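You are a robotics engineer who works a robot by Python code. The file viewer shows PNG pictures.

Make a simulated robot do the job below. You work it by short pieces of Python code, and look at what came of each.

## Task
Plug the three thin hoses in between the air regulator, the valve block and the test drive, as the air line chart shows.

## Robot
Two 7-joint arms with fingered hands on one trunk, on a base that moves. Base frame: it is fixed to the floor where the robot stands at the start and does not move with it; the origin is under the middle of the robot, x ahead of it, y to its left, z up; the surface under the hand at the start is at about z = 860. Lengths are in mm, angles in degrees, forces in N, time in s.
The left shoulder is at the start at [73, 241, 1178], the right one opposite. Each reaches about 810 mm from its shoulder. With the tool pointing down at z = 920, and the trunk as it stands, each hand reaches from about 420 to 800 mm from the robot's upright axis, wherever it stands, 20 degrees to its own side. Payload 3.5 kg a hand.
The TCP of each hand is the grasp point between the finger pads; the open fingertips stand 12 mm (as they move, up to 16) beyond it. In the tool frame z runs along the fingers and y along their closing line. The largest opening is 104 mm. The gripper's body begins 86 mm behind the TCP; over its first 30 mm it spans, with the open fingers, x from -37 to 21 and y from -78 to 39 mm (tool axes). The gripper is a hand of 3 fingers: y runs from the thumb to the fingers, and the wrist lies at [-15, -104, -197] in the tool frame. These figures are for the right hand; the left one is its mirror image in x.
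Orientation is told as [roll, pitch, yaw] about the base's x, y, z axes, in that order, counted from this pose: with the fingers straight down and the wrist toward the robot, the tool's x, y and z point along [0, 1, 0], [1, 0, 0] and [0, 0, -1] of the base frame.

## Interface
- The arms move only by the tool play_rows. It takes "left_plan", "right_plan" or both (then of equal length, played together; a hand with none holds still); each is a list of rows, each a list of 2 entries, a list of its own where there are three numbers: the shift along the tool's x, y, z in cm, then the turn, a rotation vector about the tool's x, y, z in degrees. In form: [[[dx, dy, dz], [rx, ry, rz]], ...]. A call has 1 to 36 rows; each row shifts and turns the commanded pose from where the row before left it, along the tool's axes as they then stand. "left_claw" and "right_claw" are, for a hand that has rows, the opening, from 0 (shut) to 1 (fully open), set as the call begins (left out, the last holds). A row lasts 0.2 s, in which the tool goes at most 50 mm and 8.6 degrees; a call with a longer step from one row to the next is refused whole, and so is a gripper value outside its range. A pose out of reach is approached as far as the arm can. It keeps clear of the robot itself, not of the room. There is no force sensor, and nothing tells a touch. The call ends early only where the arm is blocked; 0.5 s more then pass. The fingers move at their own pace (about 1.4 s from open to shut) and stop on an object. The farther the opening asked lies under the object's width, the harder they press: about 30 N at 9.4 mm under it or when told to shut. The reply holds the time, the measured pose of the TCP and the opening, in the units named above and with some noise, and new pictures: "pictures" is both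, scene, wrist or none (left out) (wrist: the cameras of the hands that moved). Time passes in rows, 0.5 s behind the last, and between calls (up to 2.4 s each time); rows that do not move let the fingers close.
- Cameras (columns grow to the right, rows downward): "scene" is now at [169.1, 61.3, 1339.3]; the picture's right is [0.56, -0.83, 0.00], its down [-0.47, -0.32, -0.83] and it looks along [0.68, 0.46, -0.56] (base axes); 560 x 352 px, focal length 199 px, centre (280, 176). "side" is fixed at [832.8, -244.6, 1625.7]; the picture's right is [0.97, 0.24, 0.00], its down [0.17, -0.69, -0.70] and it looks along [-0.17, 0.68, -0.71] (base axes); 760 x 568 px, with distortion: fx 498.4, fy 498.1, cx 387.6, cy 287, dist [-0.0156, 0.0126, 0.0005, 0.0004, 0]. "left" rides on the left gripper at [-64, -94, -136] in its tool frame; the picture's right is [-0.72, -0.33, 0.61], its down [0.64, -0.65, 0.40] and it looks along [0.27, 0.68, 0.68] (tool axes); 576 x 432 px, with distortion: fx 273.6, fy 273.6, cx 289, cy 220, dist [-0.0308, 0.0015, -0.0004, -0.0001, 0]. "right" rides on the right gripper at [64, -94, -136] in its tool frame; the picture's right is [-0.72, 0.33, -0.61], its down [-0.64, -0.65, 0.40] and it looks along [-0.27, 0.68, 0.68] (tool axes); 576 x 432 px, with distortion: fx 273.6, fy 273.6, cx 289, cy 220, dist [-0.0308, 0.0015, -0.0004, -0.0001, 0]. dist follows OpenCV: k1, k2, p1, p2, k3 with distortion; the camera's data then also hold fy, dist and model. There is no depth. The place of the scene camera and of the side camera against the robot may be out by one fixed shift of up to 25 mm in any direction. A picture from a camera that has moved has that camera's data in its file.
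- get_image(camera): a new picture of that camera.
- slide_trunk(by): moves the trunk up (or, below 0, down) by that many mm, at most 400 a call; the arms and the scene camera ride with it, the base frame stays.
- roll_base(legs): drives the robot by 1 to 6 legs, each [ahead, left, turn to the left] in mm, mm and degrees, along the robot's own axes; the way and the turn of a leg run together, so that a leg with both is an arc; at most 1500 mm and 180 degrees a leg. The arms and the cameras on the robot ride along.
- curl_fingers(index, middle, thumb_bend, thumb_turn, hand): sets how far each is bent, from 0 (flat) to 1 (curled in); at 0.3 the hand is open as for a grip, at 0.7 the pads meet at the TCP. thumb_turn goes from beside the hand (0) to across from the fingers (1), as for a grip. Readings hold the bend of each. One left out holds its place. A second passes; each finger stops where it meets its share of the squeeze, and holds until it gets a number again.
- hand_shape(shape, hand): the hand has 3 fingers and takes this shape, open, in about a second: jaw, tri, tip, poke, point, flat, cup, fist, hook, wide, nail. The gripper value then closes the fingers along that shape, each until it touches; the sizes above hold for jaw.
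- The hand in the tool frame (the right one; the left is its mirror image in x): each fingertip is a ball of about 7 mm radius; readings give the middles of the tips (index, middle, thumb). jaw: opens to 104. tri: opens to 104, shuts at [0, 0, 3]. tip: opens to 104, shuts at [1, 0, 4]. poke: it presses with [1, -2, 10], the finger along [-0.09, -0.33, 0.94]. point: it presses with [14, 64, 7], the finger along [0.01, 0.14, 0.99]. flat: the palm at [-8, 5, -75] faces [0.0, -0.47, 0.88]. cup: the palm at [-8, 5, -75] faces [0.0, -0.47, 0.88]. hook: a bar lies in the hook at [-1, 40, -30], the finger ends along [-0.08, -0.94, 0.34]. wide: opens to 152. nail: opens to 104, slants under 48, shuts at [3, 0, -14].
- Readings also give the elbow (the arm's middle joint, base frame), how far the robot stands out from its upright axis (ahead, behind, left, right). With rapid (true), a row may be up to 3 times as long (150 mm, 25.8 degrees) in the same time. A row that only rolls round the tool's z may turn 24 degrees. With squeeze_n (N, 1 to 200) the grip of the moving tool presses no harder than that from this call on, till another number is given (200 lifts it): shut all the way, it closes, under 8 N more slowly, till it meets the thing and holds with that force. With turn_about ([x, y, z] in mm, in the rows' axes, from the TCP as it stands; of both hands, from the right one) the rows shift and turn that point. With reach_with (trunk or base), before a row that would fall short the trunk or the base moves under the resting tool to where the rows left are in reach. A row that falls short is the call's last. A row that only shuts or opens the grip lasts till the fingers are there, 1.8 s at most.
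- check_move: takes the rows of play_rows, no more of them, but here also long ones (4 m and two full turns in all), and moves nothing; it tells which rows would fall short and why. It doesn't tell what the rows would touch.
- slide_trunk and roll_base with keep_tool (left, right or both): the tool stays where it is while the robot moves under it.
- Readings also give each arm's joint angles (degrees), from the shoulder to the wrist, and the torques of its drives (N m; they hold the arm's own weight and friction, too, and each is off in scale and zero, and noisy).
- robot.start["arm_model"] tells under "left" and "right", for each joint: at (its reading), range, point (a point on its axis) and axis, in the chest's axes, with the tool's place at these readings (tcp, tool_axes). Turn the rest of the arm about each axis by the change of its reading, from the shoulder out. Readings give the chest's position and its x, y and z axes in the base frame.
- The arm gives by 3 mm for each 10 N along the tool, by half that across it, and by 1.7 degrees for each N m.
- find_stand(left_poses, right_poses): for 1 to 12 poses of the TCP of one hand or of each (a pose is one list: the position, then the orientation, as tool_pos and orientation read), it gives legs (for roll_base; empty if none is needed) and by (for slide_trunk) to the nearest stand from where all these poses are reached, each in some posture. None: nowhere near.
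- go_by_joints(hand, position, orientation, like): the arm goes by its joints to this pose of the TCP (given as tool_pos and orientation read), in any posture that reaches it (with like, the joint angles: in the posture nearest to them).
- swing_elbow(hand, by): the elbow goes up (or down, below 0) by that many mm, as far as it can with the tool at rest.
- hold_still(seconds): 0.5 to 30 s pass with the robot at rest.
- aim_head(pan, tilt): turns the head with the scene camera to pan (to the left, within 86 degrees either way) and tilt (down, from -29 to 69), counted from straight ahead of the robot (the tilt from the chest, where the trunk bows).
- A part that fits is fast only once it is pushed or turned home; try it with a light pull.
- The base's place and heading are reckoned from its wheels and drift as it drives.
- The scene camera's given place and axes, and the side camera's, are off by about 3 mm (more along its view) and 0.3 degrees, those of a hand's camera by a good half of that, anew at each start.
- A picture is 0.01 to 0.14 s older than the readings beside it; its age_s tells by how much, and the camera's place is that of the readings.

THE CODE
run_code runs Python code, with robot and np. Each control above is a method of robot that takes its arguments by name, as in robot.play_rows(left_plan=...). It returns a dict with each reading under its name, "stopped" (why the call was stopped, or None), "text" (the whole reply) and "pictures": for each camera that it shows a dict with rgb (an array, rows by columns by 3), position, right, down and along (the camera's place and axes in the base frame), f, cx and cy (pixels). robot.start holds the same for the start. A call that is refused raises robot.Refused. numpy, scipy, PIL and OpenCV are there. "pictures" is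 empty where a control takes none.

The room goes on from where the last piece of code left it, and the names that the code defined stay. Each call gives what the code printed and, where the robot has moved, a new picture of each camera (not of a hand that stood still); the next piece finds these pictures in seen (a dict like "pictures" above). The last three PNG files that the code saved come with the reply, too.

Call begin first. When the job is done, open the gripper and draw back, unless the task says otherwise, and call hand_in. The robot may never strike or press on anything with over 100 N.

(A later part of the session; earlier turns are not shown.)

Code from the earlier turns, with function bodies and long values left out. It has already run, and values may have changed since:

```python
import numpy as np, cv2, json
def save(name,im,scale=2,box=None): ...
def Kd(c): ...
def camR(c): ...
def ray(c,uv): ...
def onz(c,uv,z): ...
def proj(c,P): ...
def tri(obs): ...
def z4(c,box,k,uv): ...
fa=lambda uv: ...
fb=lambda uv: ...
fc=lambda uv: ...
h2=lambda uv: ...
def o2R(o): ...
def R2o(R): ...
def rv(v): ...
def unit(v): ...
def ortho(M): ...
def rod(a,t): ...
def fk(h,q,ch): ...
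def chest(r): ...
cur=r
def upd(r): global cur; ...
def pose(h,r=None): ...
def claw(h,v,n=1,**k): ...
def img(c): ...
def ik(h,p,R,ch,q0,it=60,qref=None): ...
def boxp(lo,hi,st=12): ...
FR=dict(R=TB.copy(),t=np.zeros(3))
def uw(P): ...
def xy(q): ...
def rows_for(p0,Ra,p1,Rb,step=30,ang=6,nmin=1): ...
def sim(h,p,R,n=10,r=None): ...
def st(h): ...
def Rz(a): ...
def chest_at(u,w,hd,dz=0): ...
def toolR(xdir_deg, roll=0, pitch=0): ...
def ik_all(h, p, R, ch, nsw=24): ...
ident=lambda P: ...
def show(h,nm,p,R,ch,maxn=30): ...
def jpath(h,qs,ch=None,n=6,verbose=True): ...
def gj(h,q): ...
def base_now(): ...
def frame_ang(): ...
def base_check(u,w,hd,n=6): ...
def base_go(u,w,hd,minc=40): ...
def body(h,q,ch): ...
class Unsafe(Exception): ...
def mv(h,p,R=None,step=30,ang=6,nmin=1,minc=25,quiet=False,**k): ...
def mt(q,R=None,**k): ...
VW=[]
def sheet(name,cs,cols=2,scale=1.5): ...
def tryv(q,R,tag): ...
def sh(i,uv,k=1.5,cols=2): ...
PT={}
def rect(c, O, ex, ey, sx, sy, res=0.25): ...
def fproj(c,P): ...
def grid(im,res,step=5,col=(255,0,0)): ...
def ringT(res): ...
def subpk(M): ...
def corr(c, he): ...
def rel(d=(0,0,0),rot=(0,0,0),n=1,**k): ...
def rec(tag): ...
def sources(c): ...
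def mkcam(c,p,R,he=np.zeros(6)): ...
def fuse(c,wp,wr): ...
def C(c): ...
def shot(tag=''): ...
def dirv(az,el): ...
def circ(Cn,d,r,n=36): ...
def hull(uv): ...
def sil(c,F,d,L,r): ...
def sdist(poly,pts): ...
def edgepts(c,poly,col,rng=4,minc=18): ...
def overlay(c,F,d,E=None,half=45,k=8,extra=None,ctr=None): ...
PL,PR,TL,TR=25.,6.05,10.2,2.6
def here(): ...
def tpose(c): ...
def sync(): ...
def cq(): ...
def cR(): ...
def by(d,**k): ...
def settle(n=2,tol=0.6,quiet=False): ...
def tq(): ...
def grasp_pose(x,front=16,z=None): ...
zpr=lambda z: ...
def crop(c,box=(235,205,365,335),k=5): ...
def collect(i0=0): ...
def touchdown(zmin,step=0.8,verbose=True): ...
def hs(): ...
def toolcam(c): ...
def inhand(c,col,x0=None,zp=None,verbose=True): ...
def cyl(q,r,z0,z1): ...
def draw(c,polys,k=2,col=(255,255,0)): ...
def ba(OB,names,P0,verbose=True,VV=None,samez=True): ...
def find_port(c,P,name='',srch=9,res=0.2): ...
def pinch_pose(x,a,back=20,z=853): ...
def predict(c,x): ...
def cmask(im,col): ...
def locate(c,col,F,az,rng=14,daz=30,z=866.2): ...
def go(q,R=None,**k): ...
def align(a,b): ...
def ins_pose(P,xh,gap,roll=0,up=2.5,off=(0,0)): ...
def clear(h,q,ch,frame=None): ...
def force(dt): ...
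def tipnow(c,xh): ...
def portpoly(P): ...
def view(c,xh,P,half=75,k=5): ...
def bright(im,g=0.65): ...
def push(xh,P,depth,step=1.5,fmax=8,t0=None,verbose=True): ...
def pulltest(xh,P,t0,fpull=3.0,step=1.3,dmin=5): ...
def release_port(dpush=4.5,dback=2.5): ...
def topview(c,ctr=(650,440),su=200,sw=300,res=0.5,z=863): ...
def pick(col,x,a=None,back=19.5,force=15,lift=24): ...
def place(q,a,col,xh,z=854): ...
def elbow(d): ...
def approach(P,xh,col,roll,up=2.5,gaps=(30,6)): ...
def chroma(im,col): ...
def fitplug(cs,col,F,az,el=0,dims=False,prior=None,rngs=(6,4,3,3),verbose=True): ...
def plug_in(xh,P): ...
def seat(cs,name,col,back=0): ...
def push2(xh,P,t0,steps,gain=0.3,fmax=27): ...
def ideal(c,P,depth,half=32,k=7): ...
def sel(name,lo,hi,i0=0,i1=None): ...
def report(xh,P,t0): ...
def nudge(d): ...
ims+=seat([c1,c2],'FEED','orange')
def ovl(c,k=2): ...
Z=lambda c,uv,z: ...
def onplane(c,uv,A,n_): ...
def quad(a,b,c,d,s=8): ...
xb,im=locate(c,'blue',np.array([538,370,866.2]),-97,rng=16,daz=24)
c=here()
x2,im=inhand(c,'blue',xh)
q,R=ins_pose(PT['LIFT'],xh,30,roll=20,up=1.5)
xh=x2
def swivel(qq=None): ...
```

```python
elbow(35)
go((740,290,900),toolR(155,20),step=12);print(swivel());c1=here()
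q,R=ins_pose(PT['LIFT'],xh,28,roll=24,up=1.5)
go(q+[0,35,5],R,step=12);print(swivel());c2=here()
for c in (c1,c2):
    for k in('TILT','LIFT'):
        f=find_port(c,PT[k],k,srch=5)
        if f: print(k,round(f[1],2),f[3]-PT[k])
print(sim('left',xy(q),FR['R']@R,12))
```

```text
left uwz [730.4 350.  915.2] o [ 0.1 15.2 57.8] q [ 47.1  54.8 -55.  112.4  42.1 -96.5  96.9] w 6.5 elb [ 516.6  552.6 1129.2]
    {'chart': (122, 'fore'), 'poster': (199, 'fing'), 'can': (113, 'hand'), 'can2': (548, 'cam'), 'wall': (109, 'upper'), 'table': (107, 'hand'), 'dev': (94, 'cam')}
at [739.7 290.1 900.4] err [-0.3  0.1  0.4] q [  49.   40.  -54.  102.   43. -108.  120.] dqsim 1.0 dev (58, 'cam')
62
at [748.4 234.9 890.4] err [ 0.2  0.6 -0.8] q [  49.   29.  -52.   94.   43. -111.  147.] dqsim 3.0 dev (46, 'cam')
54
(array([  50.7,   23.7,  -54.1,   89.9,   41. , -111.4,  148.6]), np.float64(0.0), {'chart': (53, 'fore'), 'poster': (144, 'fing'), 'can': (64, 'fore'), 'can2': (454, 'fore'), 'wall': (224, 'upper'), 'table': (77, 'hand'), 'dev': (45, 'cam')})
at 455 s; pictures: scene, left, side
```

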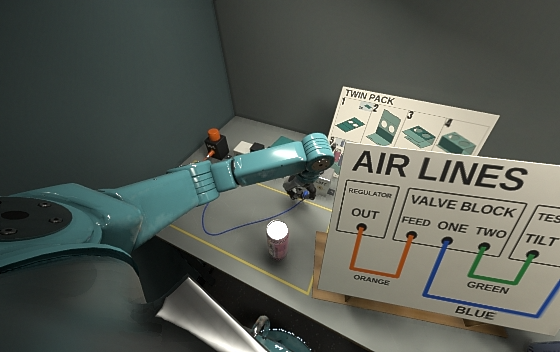

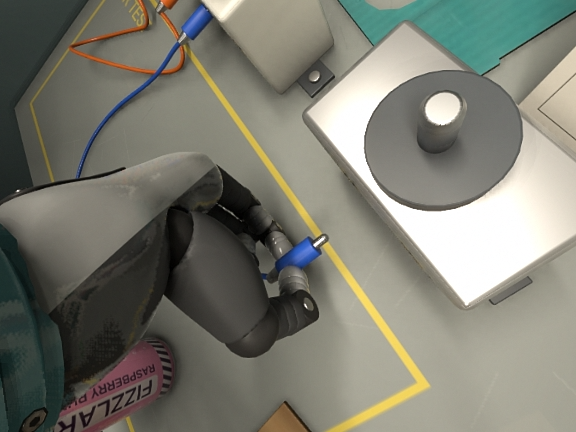

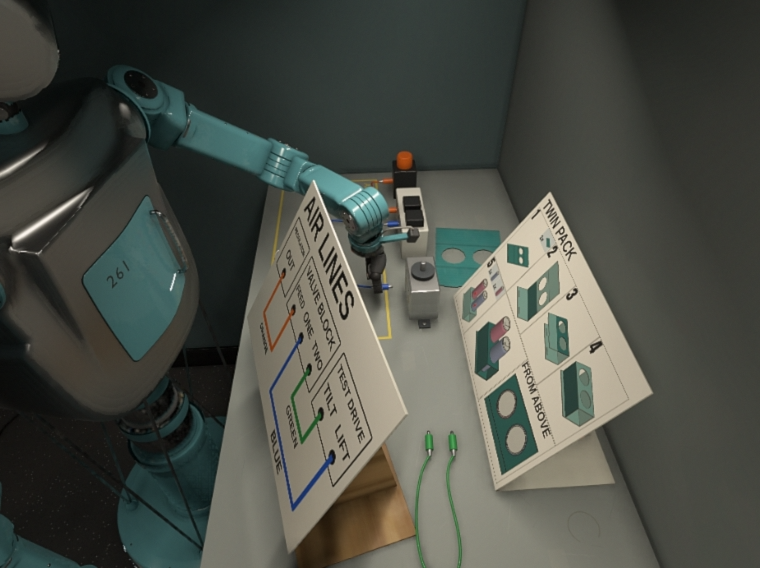

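```python
for i in range(len(VW)-22,len(VW)):
    c=C(VW[i])
    for k in('TILT','LIFT','TWO'):
        f=find_port(c,PT[k],k,srch=5)
        if f and f[1]>0.8: print(i,k,round(f[1],2),f[3]-PT[k],'cam',uw(c['position']).round(0))
elbow(50);print(swivel())
P=PT['LIFT']+[0,0,0.8]
xh=approach(P,xh,'blue',24,up=1.5,gaps=(28,5))
st('left')
```

```text
331 TILT 0.98 [ 0.  -0.3 -0.1] cam [ 446.  332. 1039.]
331 TWO 0.96 [ 0.  -0.3 -0.1] cam [ 446.  332. 1039.]
332 TILT 0.98 [ 0.  -0.6 -0.7] cam [ 446.  331. 1039.]
332 TWO 0.95 [ 0.  -0.5 -0.4] cam [ 446.  331. 1039.]
333 TILT 0.98 [ 0.  -0.1 -0.3] cam [ 442.  339. 1001.]
333 TWO 0.97 [ 0.  -0.1 -0.3] cam [ 442.  339. 1001.]
334 TILT 0.99 [ 0.   0.3 -0.6] cam [ 441.  342. 1001.]
334 TWO 0.97 [ 0.   0.3 -0.5] cam [ 441.  342. 1001.]
335 TILT 0.99 [ 0.   0.1 -1. ] cam [ 441.  342. 1002.]
335 TWO 0.97 [ 0.   0.1 -0.9] cam [ 441.  342. 1002.]
336 TILT 0.98 [ 0.  -0.1 -1.3] cam [441. 342. 992.]
336 TWO 0.98 [ 0.   0.  -1.2] cam [441. 342. 992.]
337 TILT 0.98 [ 0.  -0.2 -1.3] cam [441. 342. 990.]
337 TWO 0.98 [ 0.  -0.2 -1.2] cam [441. 342. 990.]
338 TILT 0.98 [ 0.  -0.2 -1.4] cam [441. 342. 990.]
338 TWO 0.98 [ 0.  -0.3 -1.2] cam [441. 342. 990.]
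339 TILT 0.98 [ 0.  -0.1 -0.9] cam [441. 342. 989.]
339 TWO 0.97 [ 0.  -0.1 -0.7] cam [441. 342. 989.]
340 TILT 0.98 [ 0.   0.4 -0.5] cam [441. 342. 989.]
340 TWO 0.97 [ 0.   0.4 -0.3] cam [441. 342. 989.]
341 TILT 0.99 [ 0.  -0.2 -0.8] cam [440. 342. 987.]
341 TWO 0.97 [ 0.  -0.  -0.6] cam [440. 342. 987.]
342 TILT 0.98 [ 0.   0.3 -0.5] cam [441. 342. 988.]
342 TWO 0.97 [ 0.   0.3 -0.4] cam [441. 342. 988.]
343 TILT 0.99 [ 0.  -0.4 -1.2] cam [440. 342. 986.]
343 TWO 0.98 [ 0.  -0.3 -1.1] cam [440. 342. 986.]
344 TILT 0.99 [ 0.  -0.1 -0.7] cam [441. 342. 986.]
344 TWO 0.98 [ 0.  -0.1 -0.7] cam [441. 342. 986.]
345 TILT 0.98 [ 0.  -0.3 -0.3] cam [440. 342. 986.]
345 TWO 0.98 [ 0.  -0.2 -0.3] cam [440. 342. 986.]
346 TILT 0.98 [ 0.  -0.4 -0.7] cam [ 440.  342. 1010.]
346 TWO 0.95 [ 0.  -0.3 -0.7] cam [ 440.  342. 1010.]
347 TILT 0.99 [ 0.   0.  -0.2] cam [ 596.  290. 1050.]
347 LIFT 0.99 [ 0.  -0.  -0.2] cam [ 596.  290. 1050.]
347 TWO 0.96 [ 0.   0.1 -0.2] cam [ 596.  290. 1050.]
348 TILT 0.99 [ 0.   0.  -0.2] cam [ 596.  290. 1050.]
348 LIFT 0.99 [ 0.  -0.  -0.2] cam [ 596.  290. 1050.]
348 TWO 0.96 [ 0.   0.1 -0.2] cam [ 596.  290. 1050.]
349 TILT 0.91 [0.  0.1 0.5] cam [ 728.  264. 1068.]
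350 TILT 0.91 [0.  0.2 1.1] cam [ 728.  264. 1068.]
left uwz [746.9 232.9 890.4] o [ -1.9  24.  108.4] q [  62.9   35.4  -72.6   94.2   57.3 -100.7  156.3] w 6.5 elb [ 584.4  458.9 1129.9]
    {'chart': (66, 'fore'), 'poster': (148, 'fing'), 'can': (101, 'hand'), 'can2': (488, 'fore'), 'wall': (203, 'upper'), 'table': (82, 'hand'), 'dev': (47, 'cam')}
73
at [748.5 199.3 889.1] err [ 0.3 -0.1  2.1] q [  63.   29.  -73.   90.   56. -102.  158.] dqsim 1.0 dev (52, 'cam')
settled, left [0.5 0.1 0.3] [-0.   0.1 -0. ]
in hand: front [25.  -2.9 13.2] az,el [-1.3  0. ] tip [35.2 -3.1 13.2] fingers mid [ 3.4 -2.5 14.4] n 92
tip-port [-26.9  -0.9   1. ] [0.3 2.3]
at [767.8 198.8 885.6] err [-1.6 -1.5 -0.6] q [  64.   28.  -72.   84.   56. -100.  153.] dqsim 1.0 dev (50, 'cam')
settled, left [0.7 0.8 0.5] [-0.2  0.1 -0.3]
in hand: front [22.2 -2.4 12.6] az,el [-0.  -1.2] tip [32.4 -2.4 12.4] fingers mid [ 3.4 -2.5 14.4] n 97
tip-port [-5.8 -0.9 -0.4] [-0.3  1.8]
left uwz [768.4 200.1 884.9] o [ -1.3  24.2 108. ] q [  64.4   27.5  -72.3   83.9   56.3 -100.2  153.1] w 6.5 elb [ 600.2  420.4 1125.4]
    {'chart': (66, 'fore'), 'poster': (125, 'fing'), 'can': (102, 'fore'), 'can2': (461, 'fore'), 'wall': (243, 'upper'), 'table': (77, 'hand'), 'dev': (50, 'cam')}
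at 461 s; pictures: scene, left, side, a.png
```

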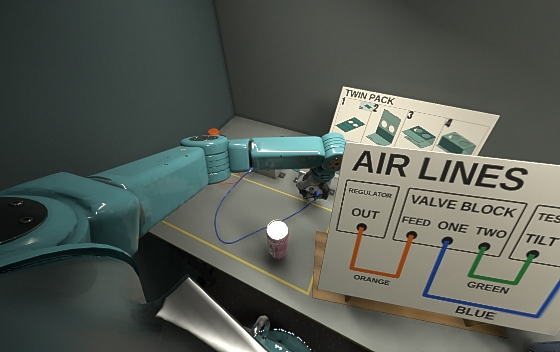

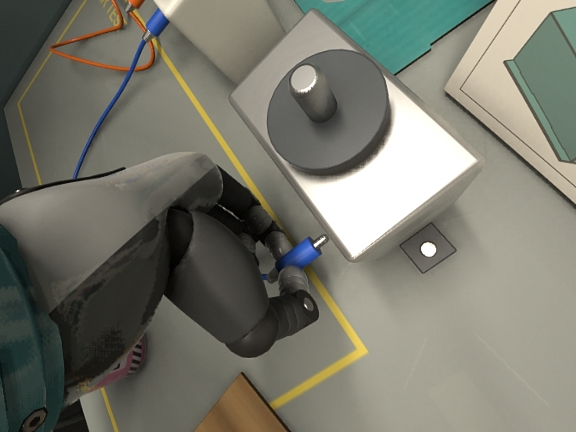

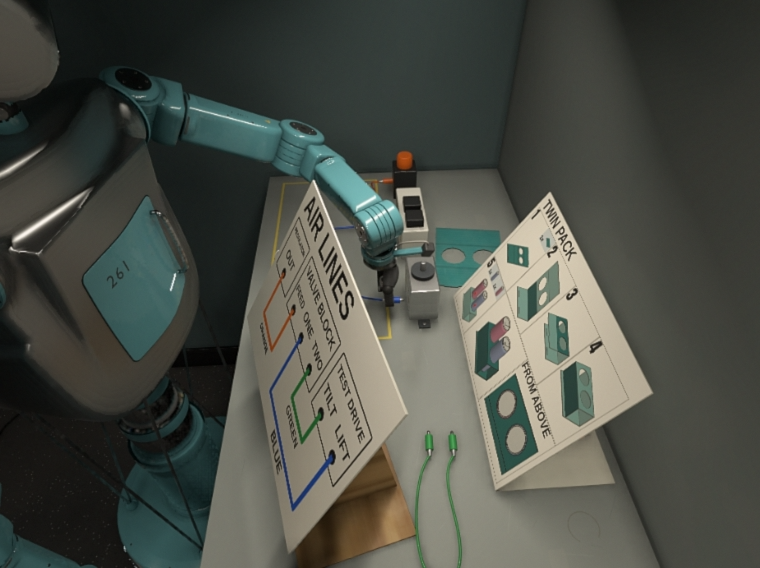

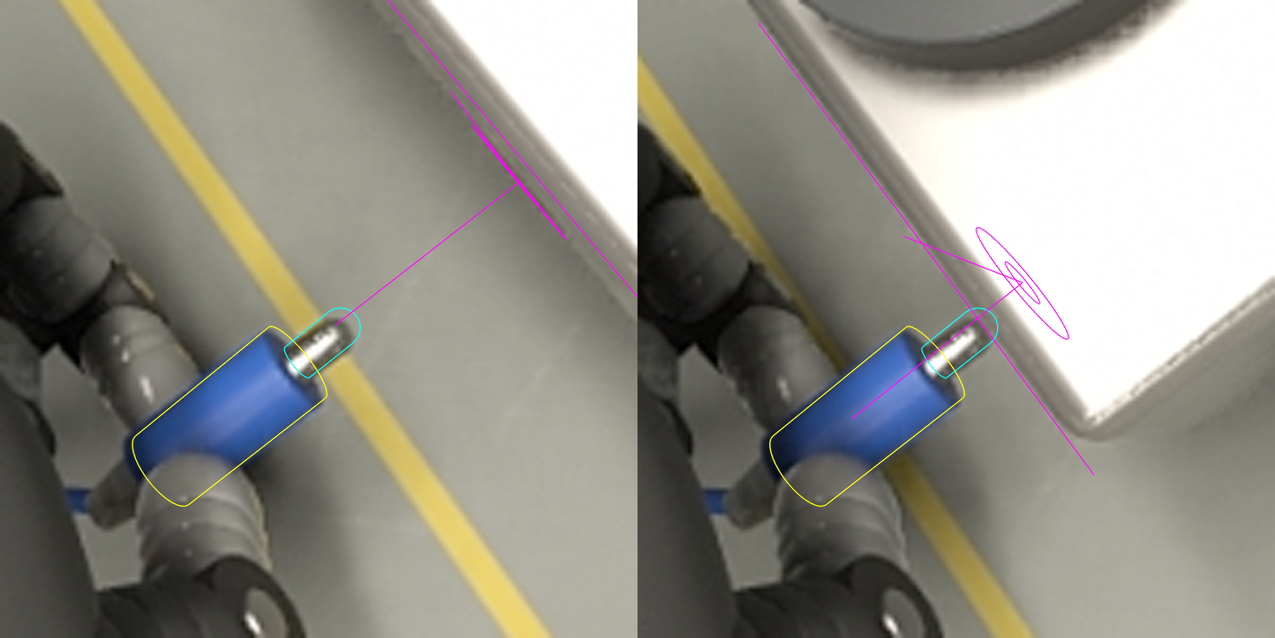

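```python
xs=[]
for i in range(2):
    c=here();x2,im=inhand(c,'blue',np.array([22.7,-2.3,12.5,-0.5,-1,25,6,0.6]));xs.append(x2)
xh=np.mean(xs,0)
q,R=ins_pose(P,xh,4,roll=24,up=1.5);go(q,R,step=5);c=settle(n=3,tol=0.3)
t,x=tipnow(c,xh);print('tip-port',t-P,x[3:])
sheet('b.png',[bright(im,0.8),cv2.resize(bright(view(c,xh,P),0.8),(640,640))],2,1)
claw('left',0.0,n=2,squeeze_n=27)
t0,cs=push(xh,P,7,fmax=7)
sheet('a.png',[bright(crop(c,(255,215,345,305),5)) for c in cs[-8:]],4,1)
```

```text
in hand: front [22.3 -2.4 12.6] az,el [-0.2 -1.2] tip [32.5 -2.4 12.4] fingers mid [ 3.4 -2.5 14.4] n 97
in hand: front [22.3 -2.4 12.6] az,el [-0.1 -1.3] tip [32.5 -2.4 12.3] fingers mid [ 3.4 -2.5 14.4] n 97
at [772.2 199.2 886.2] err [-1.1 -1.1 -0.2] q [  64.   28.  -73.   84.   55. -100.  154.] dqsim 1.0 dev (52, 'cam')
settled, left [-1.2 -0.2  0.3] [-0.   0.1 -0.3]
tip-port [-2.9  0.1 -0.2] [-0.2  1.7]
cmd -2.5 tip [-2.   0.7 -0.3] F [0. 0. 0.] dt [0. 0. 0. 0.] idx [ -4.    9.4 -14.3] th [ -2.2 -11.7 -14.8]
cmd -1.0 tip [-1.2  0.3 -1.1] F [ 0.1  0.  -0.1] dt [-0.1  -0.02  0.   -0.03] idx [ -4.    9.4 -14.3] th [ -2.2 -11.7 -14.8]
cmd 0.5 tip [ 0.3  0.  -0.8] F [0.2 0.2 0.2] dt [-0.06 -0.04 -0.02  0.04] idx [ -4.    9.4 -14.3] th [ -2.2 -11.7 -14.8]
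cmd 2.0 tip [ 1.  -0.4 -0.4] F [ 2.2 -0.8 -0.5] dt [-0.16 -0.29  0.38  0.04] idx [ -4.    9.4 -14.3] th [ -2.2 -11.7 -14.8]
cmd 3.5 tip [ 2.6  0.9 -0.6] F [ 4.2 -1.1 -0.3] dt [-0.3  -0.65  0.64  0.1 ] idx [ -4.    9.4 -14.3] th [ -2.2 -11.7 -14.8]
cmd 5.0 tip [ 3.4  0.8 -0.3] F [ 6.1 -1.2 -0.4] dt [-0.72 -0.96  0.85  0.14] idx [ -4.    9.4 -14.3] th [ -2.2 -11.7 -14.8]
cmd 6.5 tip [ 4.2 -0.4 -0.8] F [ 7.  -1.3 -0. ] dt [-0.39 -1.16  0.97  0.21] idx [ -4.    9.4 -14.3] th [ -2.2 -11.7 -14.8]
at 466 s; pictures: scene, left, side, b.png, a.png
```

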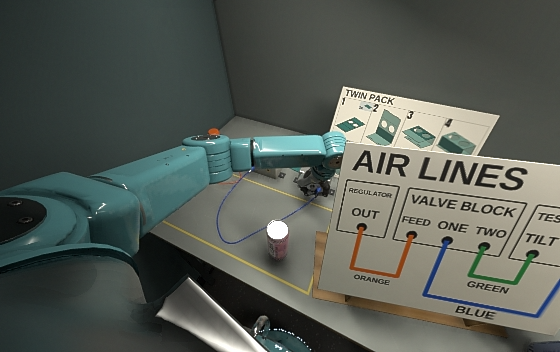

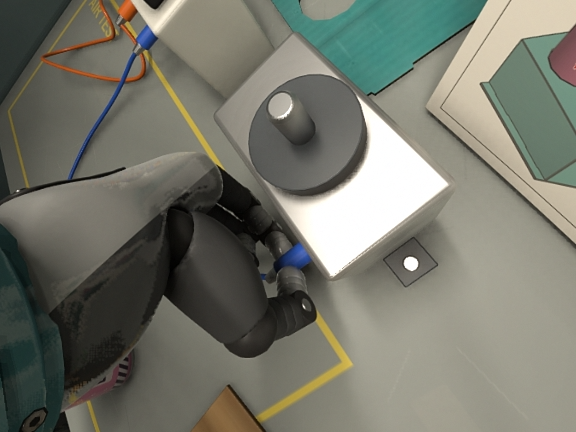

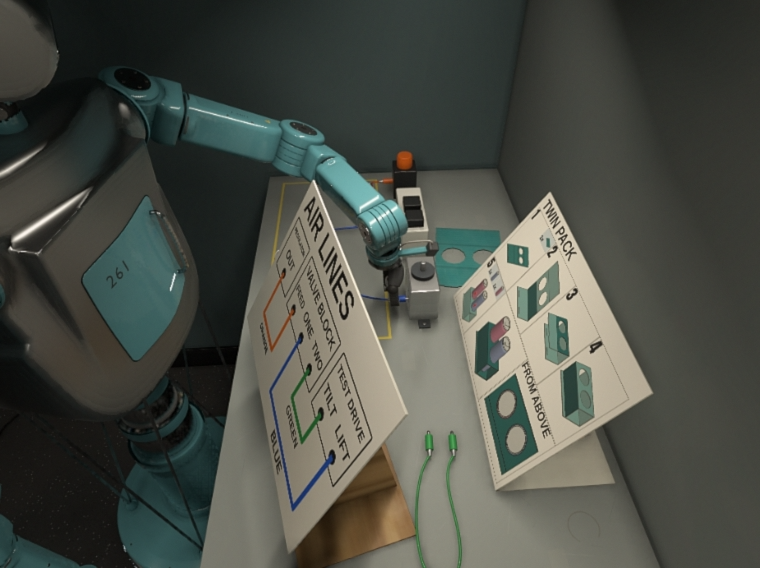

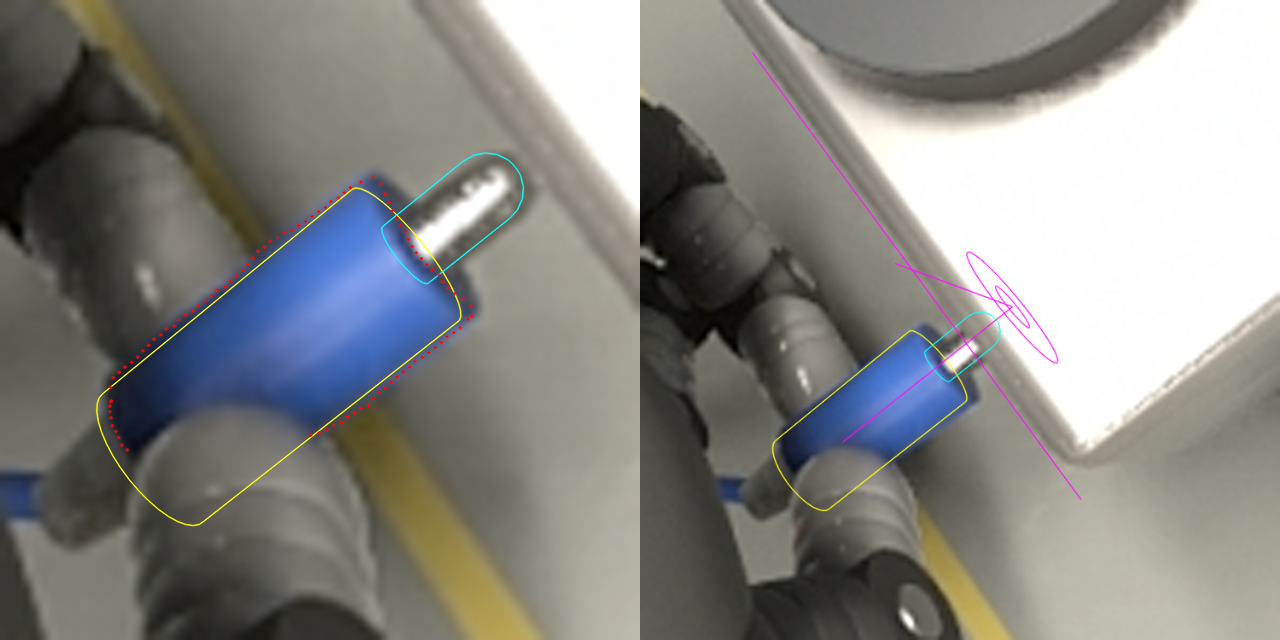

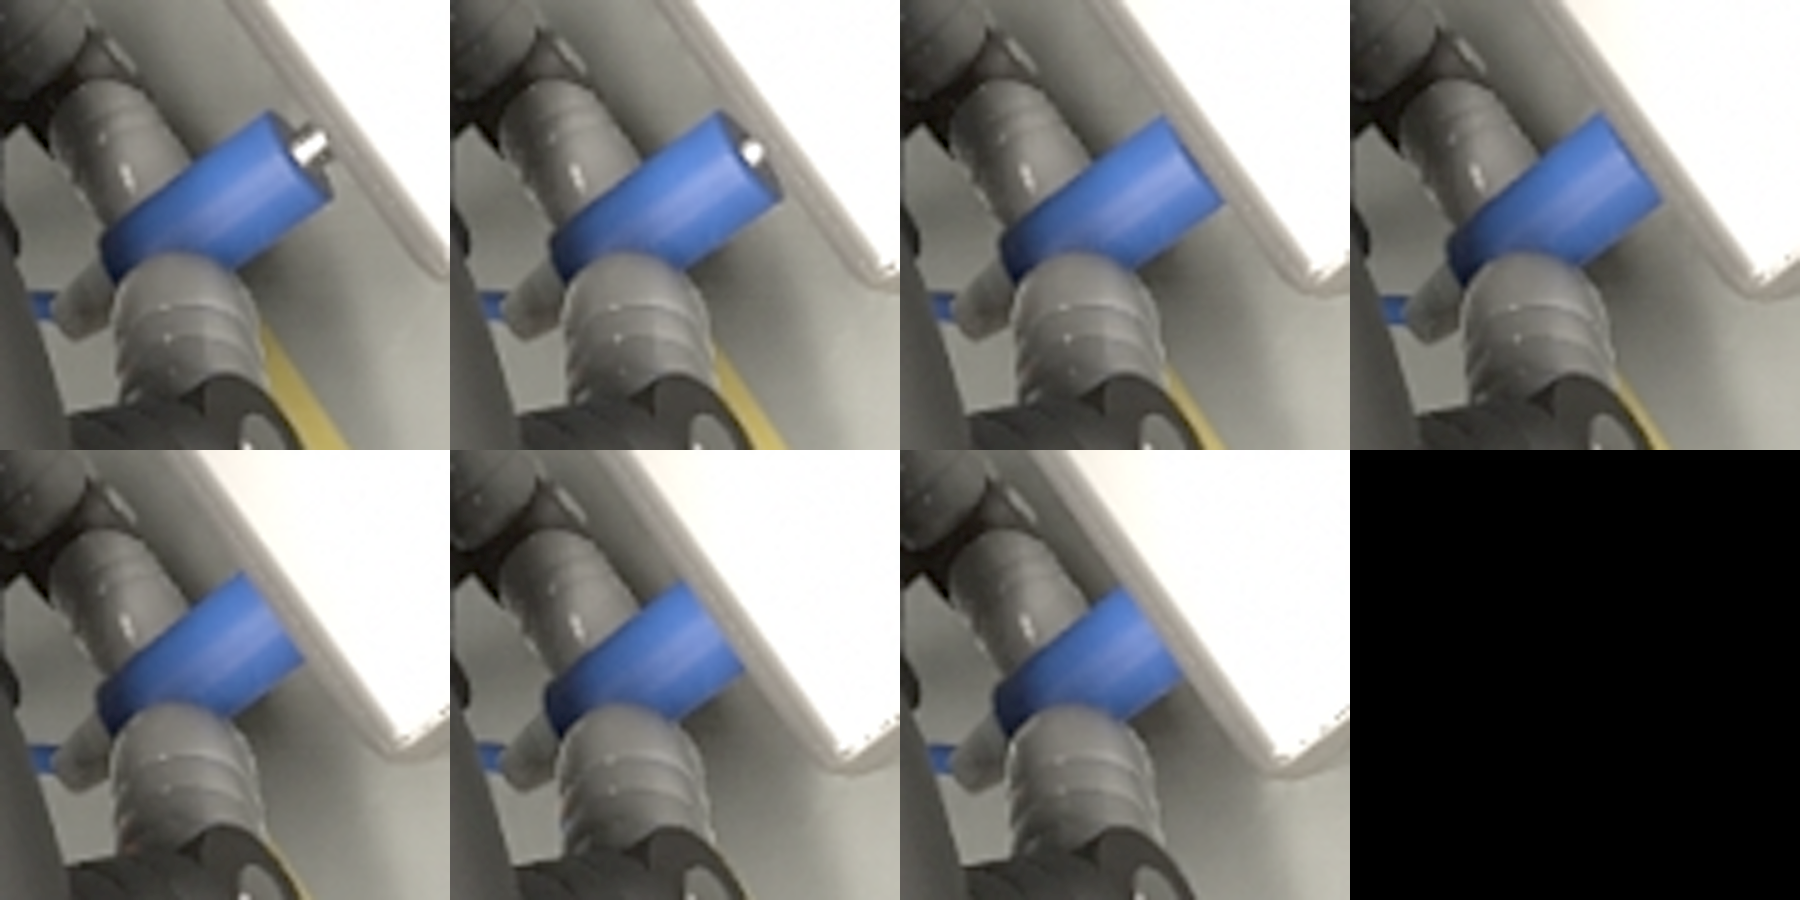

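```python
xh[0]=23.2
def drive(xh,P,t0,fmax=18,dmax=20,step=1.3,lat=(0,0.15)):
    cs=[];Fp=0;snap=False
    for i in range(16):
        nudge((step,lat[0],lat[1]) if not snap else (step,0,0))
        c,t,F=report(xh,P,t0);cs.append(c)
        tc=cq()+cR()@toolR(180).T@(xh[:3]+TL*dirv(xh[3],xh[4]))-P
        if F[0]<Fp-1.5 and not snap: snap=True;print('  force dropped')
        Fp=F[0]
        if F[0]>(fmax if not snap else 14.5) or np.linalg.norm(F)>fmax*1.3 or tc[0]>dmax: break
    return cs,snap
cs,snap=drive(xh,P,t0)
sheet('a.png',[bright(crop(c,(255,215,345,305),5)) for c in cs[-8:]],4,1)
```

```text
cmd [8.7 0.  0.2] tip [ 5.8 -0.2 -0.9] F [ 7.9 -1.9 -0.2] idx [ -4.    9.4 -14.3] th [ -1.1 -12.3 -14.3]
cmd [10.   0.   0.3] tip [ 6.9 -0.  -1.2] F [ 9.3 -2.   0.6] idx [ -4.    9.4 -14.3] th [ -1.1 -12.3 -14.3]
cmd [11.3  0.   0.5] tip [ 7.1  0.2 -1.3] F [10.1 -2.1  1.2] idx [ -4.    9.4 -14.3] th [ -1.1 -12.3 -14.3]
cmd [12.6  0.   0.6] tip [ 7.5  0.6 -1.3] F [12.  -2.3  0.3] idx [ -4.    9.4 -14.3] th [  0.8 -12.2 -15.2]
cmd [13.9  0.   0.8] tip [ 8.3  0.8 -1.2] F [14.7 -2.9  0.2] idx [ -4.    9.4 -14.3] th [  0.8 -12.2 -15.2]
cmd [15.2  0.   0.9] tip [ 8.7  0.6 -1.1] F [16.2 -2.7  0. ] idx [ -4.    9.4 -14.3] th [  0.8 -12.2 -15.2]
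cmd [16.5  0.   1.1] tip [ 9.  -0.1 -1.4] F [18.2 -3.3  0.1] idx [ -4.    9.4 -14.3] th [  0.8 -12.2 -15.2]
at 469 s; pictures: scene, left, side, a.png
```

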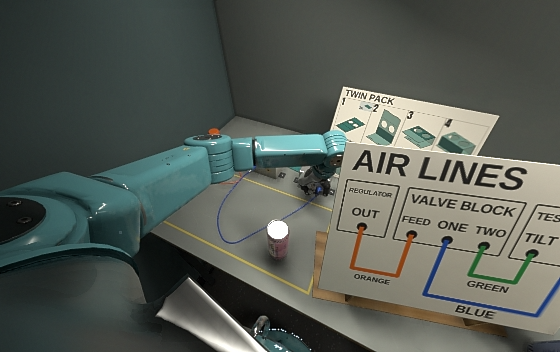

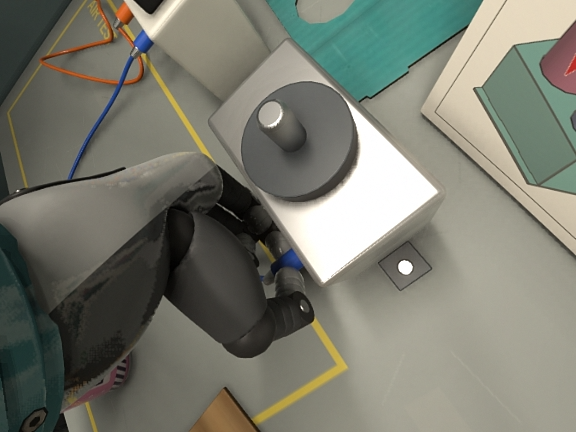

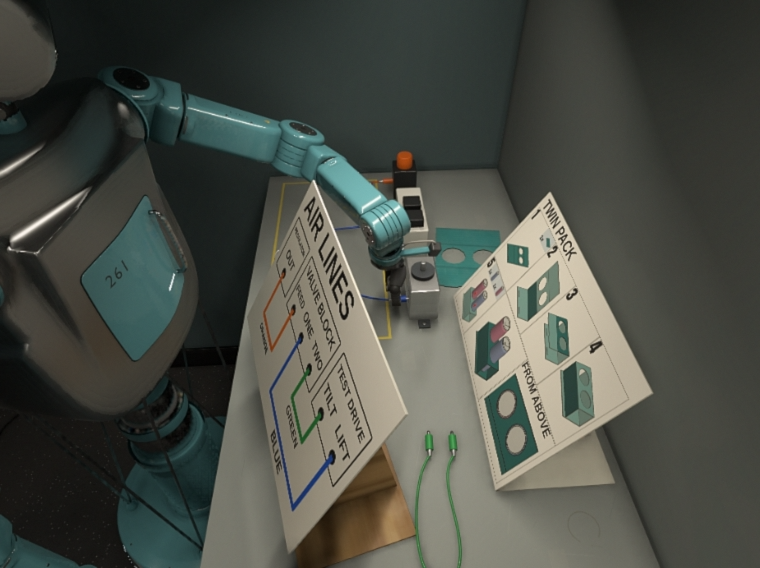

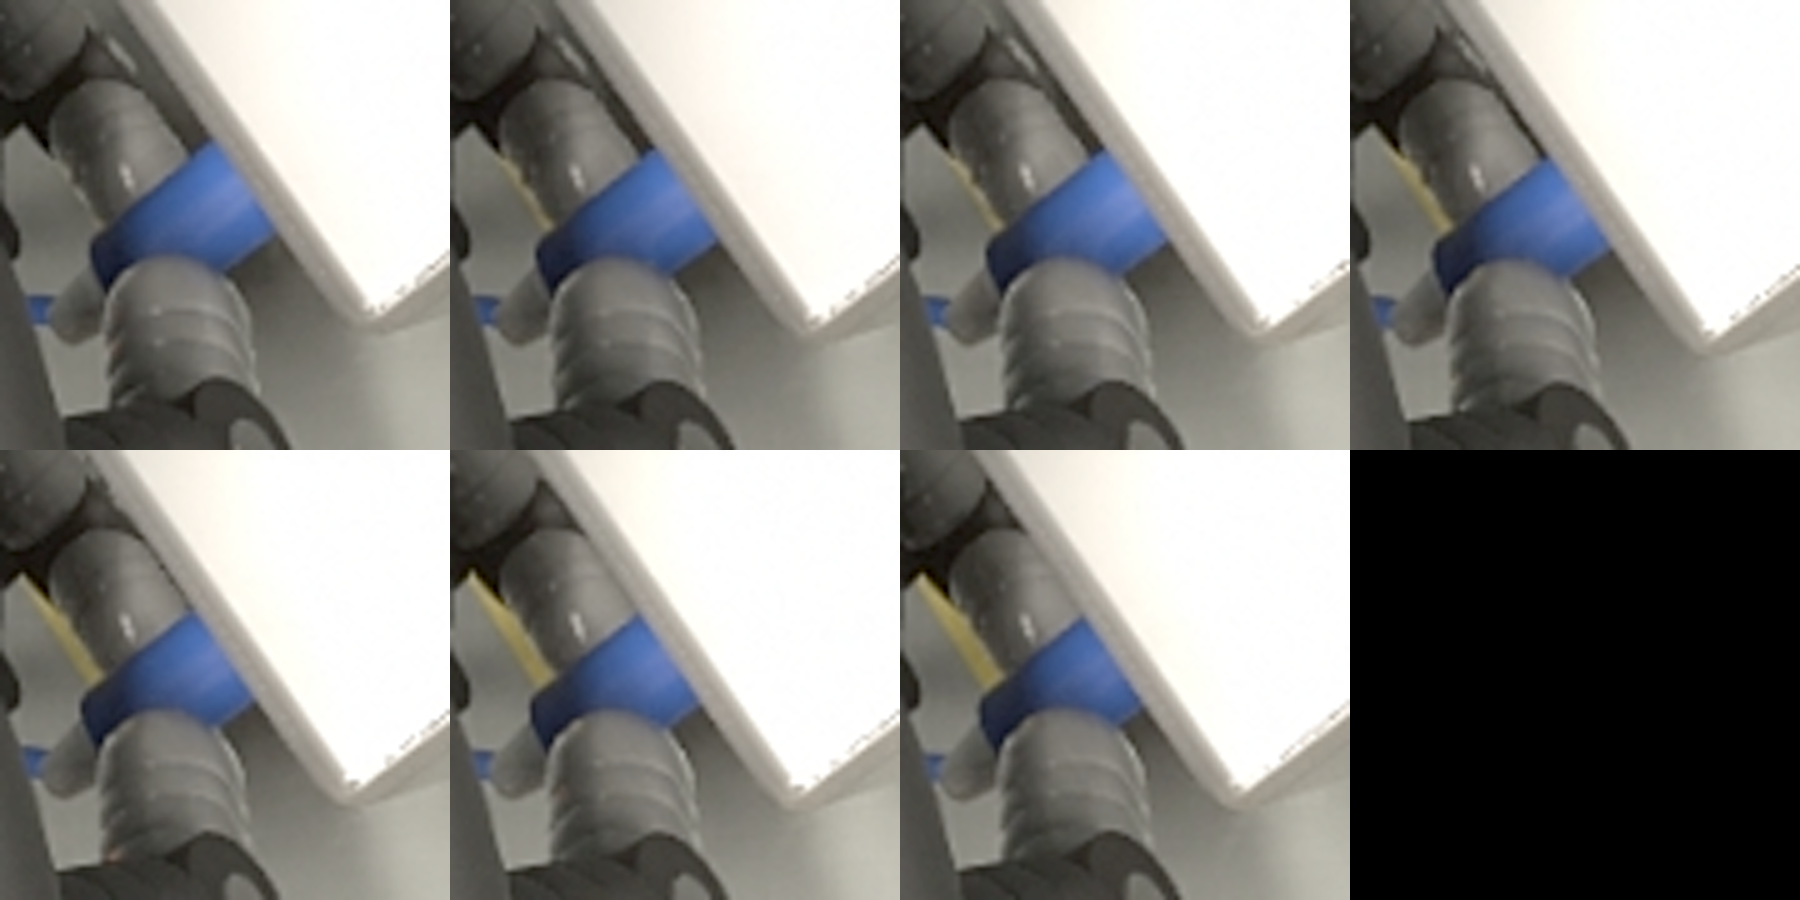

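```python
c=here();P0=PT['LIFT']
x=predict(c,xh);print(x[:3]-P0,x[3:5])
sheet('a.png',[bright(ideal(c,P0,6.5),0.8),bright(ideal(cs[0],P0,5),0.8)],2,1)
```

```text
[-1.2 -0.1 -0.9] [-0.1  1.5]
at 469 s; pictures: a.png
```

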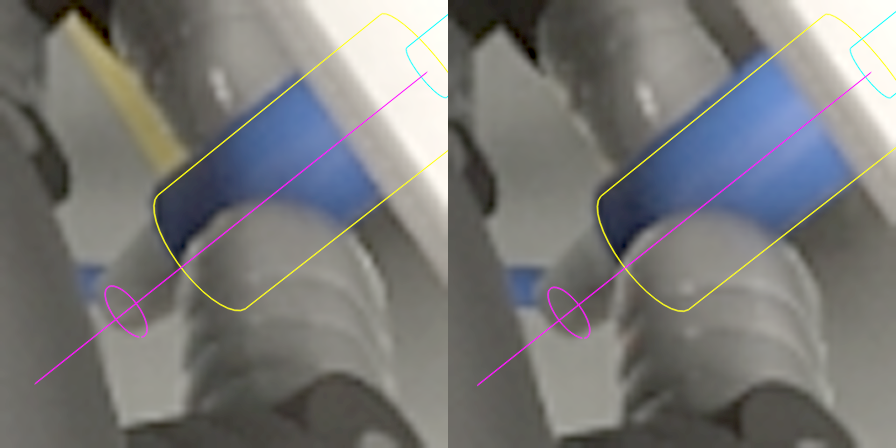

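```python
def walk(xh,P,t0,steps,fmax=23):
    cs=[];Fp=force(tq()-t0)[0];tp=None
    for d in steps:
        nudge(d);c,t,F=report(xh,P,t0);cs.append(c)
        if F[0]<Fp-2.2: print('  force dropped');return cs,True
        Fp=F[0]
        if np.linalg.norm(F)>fmax: break
    return cs,False
cs,snap=walk(xh,P,t0,[(0.3,-0.6,0.8),(0.3,-0.4,0.8),(0.4,-0.2,0.8),(0.8,0,0.3),(0.8,0,0.3)])
sheet('a.png',[bright(ideal(c,P0,6.5),0.8) for c in cs],3,1)
```

```text
cmd [16.8 -0.6  1.9] tip [12.4 -0.1 -0.4] F [12.9 -2.9  0.5] idx [ -2.7   8.7 -13.6] th [ -0.2 -11.4 -16.3]
  force dropped
at 470 s; pictures: scene, left, side, a.png
```

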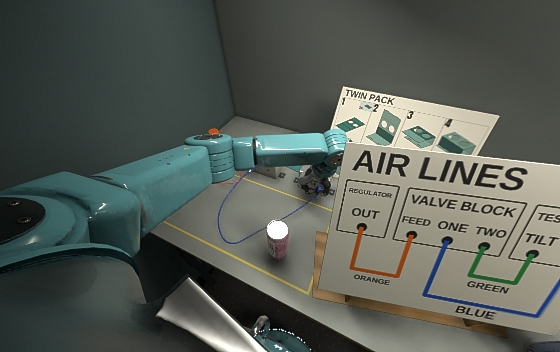

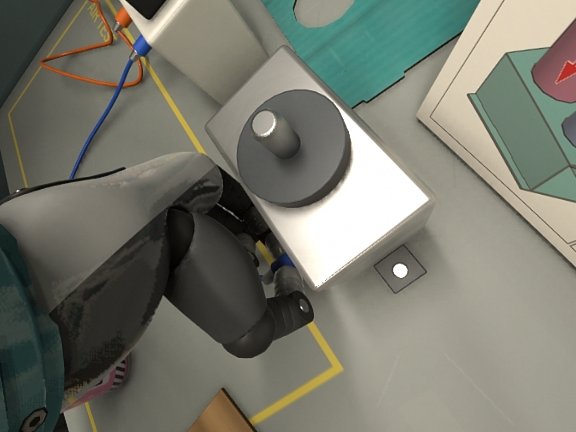

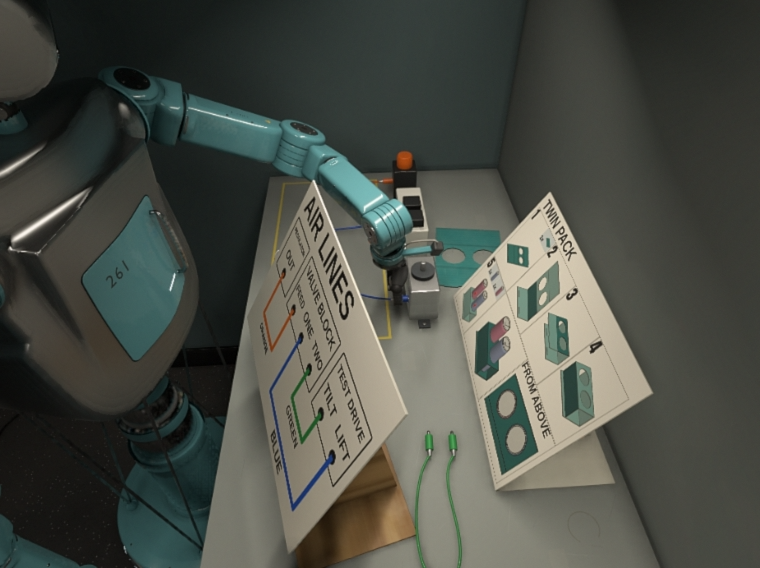

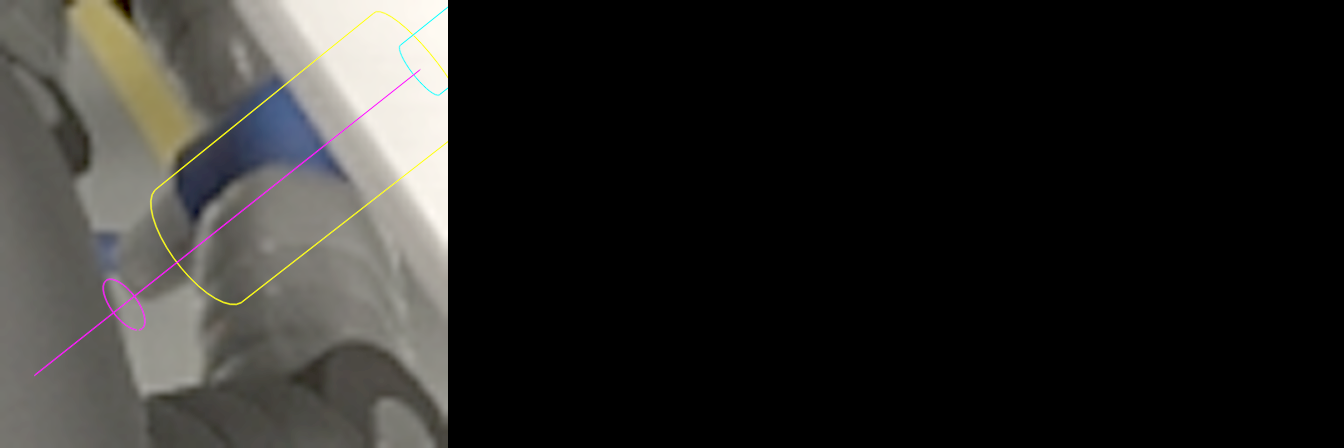

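```python
nudge((1.5,0,0));report(xh,P,t0)
nudge((-2,0.3,-0.5));report(xh,P,t0)
nudge((-2,0.3,-0.6));report(xh,P,t0)
c=pulltest(xh,P,t0,3.0)
sheet('a.png',[bright(ideal(c,P0,10.2),0.8)],1,1)
```

```text
cmd [18.3 -0.6  1.9] tip [12.5  0.1 -0.4] F [13.7 -3.   0. ] idx [ -2.7   8.7 -13.6] th [ -0.2 -11.4 -16.3]
cmd [16.3 -0.3  1.4] tip [12.2 -0.1 -0.2] F [11.5 -1.5 -0.8] idx [ -2.7   8.7 -13.6] th [ -1.  -11.6 -16.1]
cmd [14.3  0.   0.8] tip [12.1  0.   0.1] F [ 7.6 -1.2 -0.1] idx [ -2.7   8.7 -13.6] th [ -1.  -11.6 -16.1]
cmd 13.0 tip [12.5 -0.2  0.5] F [ 4.  -0.1  0.3]
cmd 11.7 tip [11.4 -0.9  0.3] F [ 1.8 -0.2  0.7]
cmd 10.4 tip [11.4 -0.8  0.4] F [-0.9 -0.2  0.9]
cmd 9.1 tip [11.2 -1.2  0.3] F [-2.4  0.3 -1.1]
cmd 7.8 tip [10.6  0.2  0.2] F [-4.5  0.4 -1.6]
at 473 s; pictures: scene, side, a.png
```

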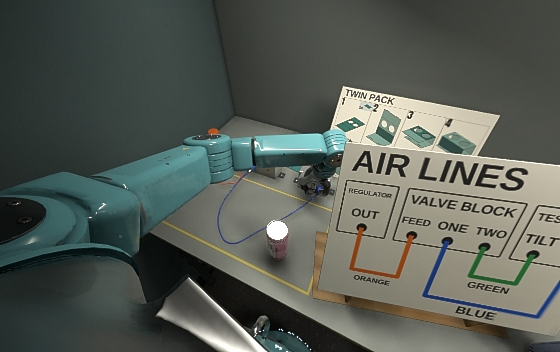

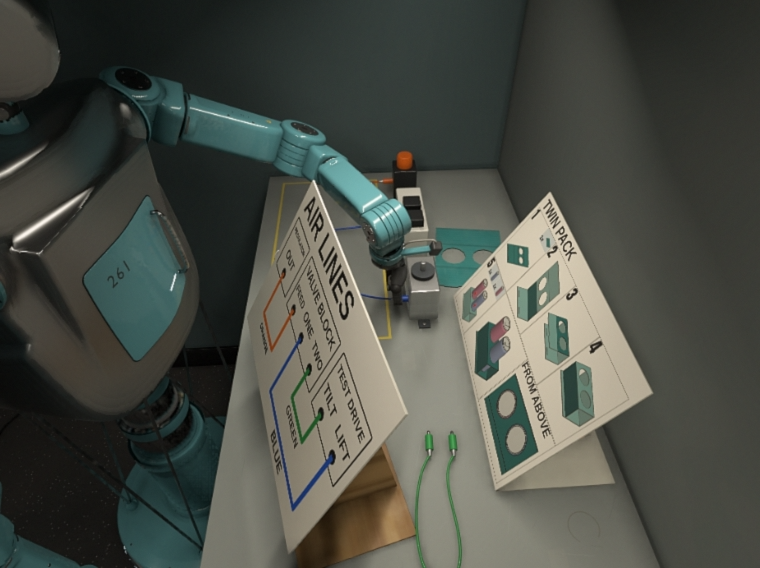

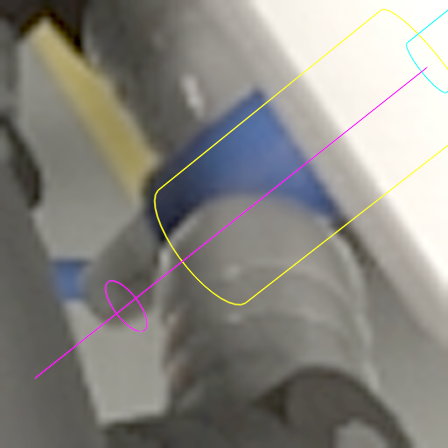

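```python
def release2(dpush=6,dback=3):
    by((dpush,0,0),step=2,quiet=True);by((-dback,0,0),step=2,quiet=True)
    claw('left',0.26);hs();zb=-cR()[:,2]
    by(zb*8+[-5,0,0],step=5,quiet=True);by(zb*30+[-12,0,0],step=10,quiet=True)
release2(6.5,3)
go((745,240,935),toolR(150,15),step=15)
go((740,240,935),toolR(125,5),step=15);c1=here()
go((745,270,935),toolR(105,0),step=15);c2=here()
ims=seat([c1,c2],'LIFT','blue')
sheet('a.png',ims,2,0.8)
```

```text
w 28.2 [[-1.7, 21.0, -14.0], [8.5, -3.9, -49.3], [-1.8, -22.1, -14.6]] [0.71, 0.94, 0.5, 1.0]
at [745.4 239.9 933.2] err [ 0.4 -0.1 -1.8] q [  72.   37.  -80.  101.   55. -105.  131.] dqsim 1.0 chart (28, 'fore')
Traceback (most recent call last):
  File "code108", line 7, in <module>
    go((740,240,935),toolR(125,5),step=15);c1=here()
    ~~^^^^^^^^^^^^^^^^^^^^^^^^^^^^^^^^^^^^
  File "code48", line 5, in go
    k.setdefault('minc',MINC[0]);return _go(q,R,**k)
                                        ~~~^^^^^^^^^
  File "code28", line 16, in go
    if e>3 or bad: raise Unsafe(f'ik {e} {bad} q={qq.round(0)}')
                   ^^^^^^^^^^^^^^^^^^^^^^^^^^^^^^^^^^^^^^^^^^^^^
Unsafe: ik 0.0 {'chart': (0, 'fore')} q=[  75.   39.  -88.  111.   43. -100.  116.]
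at 480 s; pictures: scene, left, side
```

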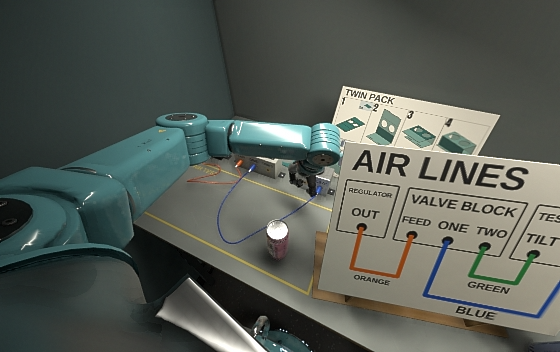

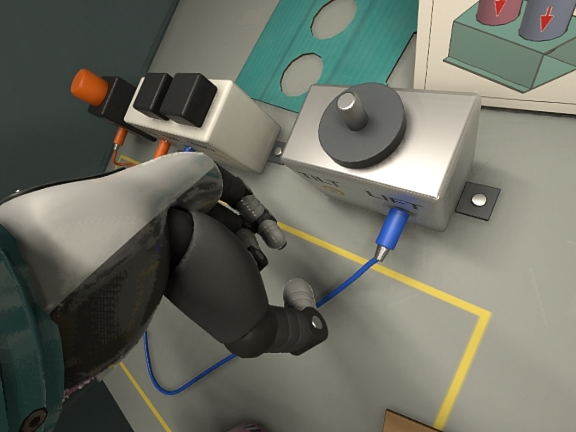

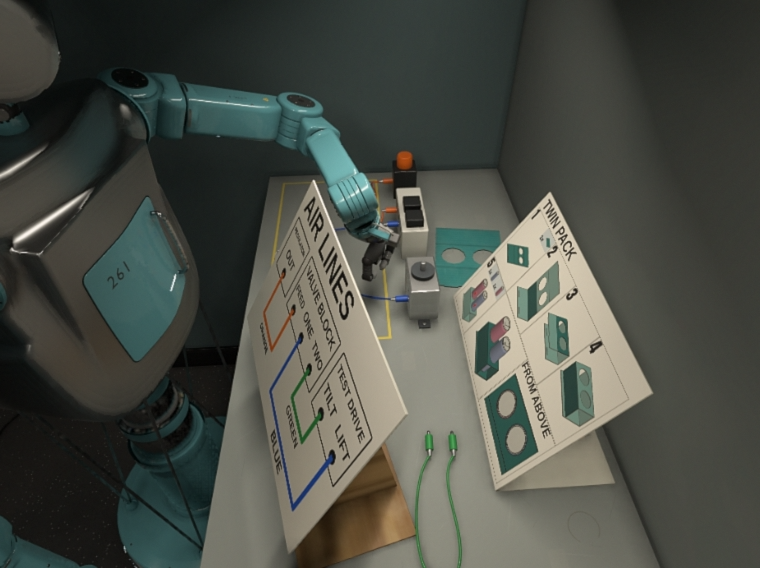

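```python
c1=here()
go((748,300,945),step=15)
go((750,310,950),toolR(115,10),step=15);c2=here()
go((755,310,965),toolR(85,5,-10),step=15);c3=here()
ims=seat([c1,c2,c3],'LIFT','blue')
sheet('a.png',ims,3,0.8)
print(swivel())
```

```text
at [747.9 302.  945. ] err [-0.1  2.   0. ] q [  71.   47.  -77.  106.   56. -103.  126.] dqsim 1.0 chart (65, 'fore')
at [750.2 310.  949.2] err [ 0.2  0.  -0.8] q [ 73.  55. -82. 114.  48. -88.  96.] dqsim 0.0 chart (80, 'fore')
at [754.2 310.8 966. ] err [-0.8  0.8  1. ] q [ 70.  68. -80. 118.  52. -58.  66.] dqsim 1.0 wall (72, 'upper')
LIFT blue front-port [-0.9 -0.6  1.4] az,el [-2.8 -1.2] [116, 115, 76]
90
at 485 s; pictures: scene, left, side, a.png
```

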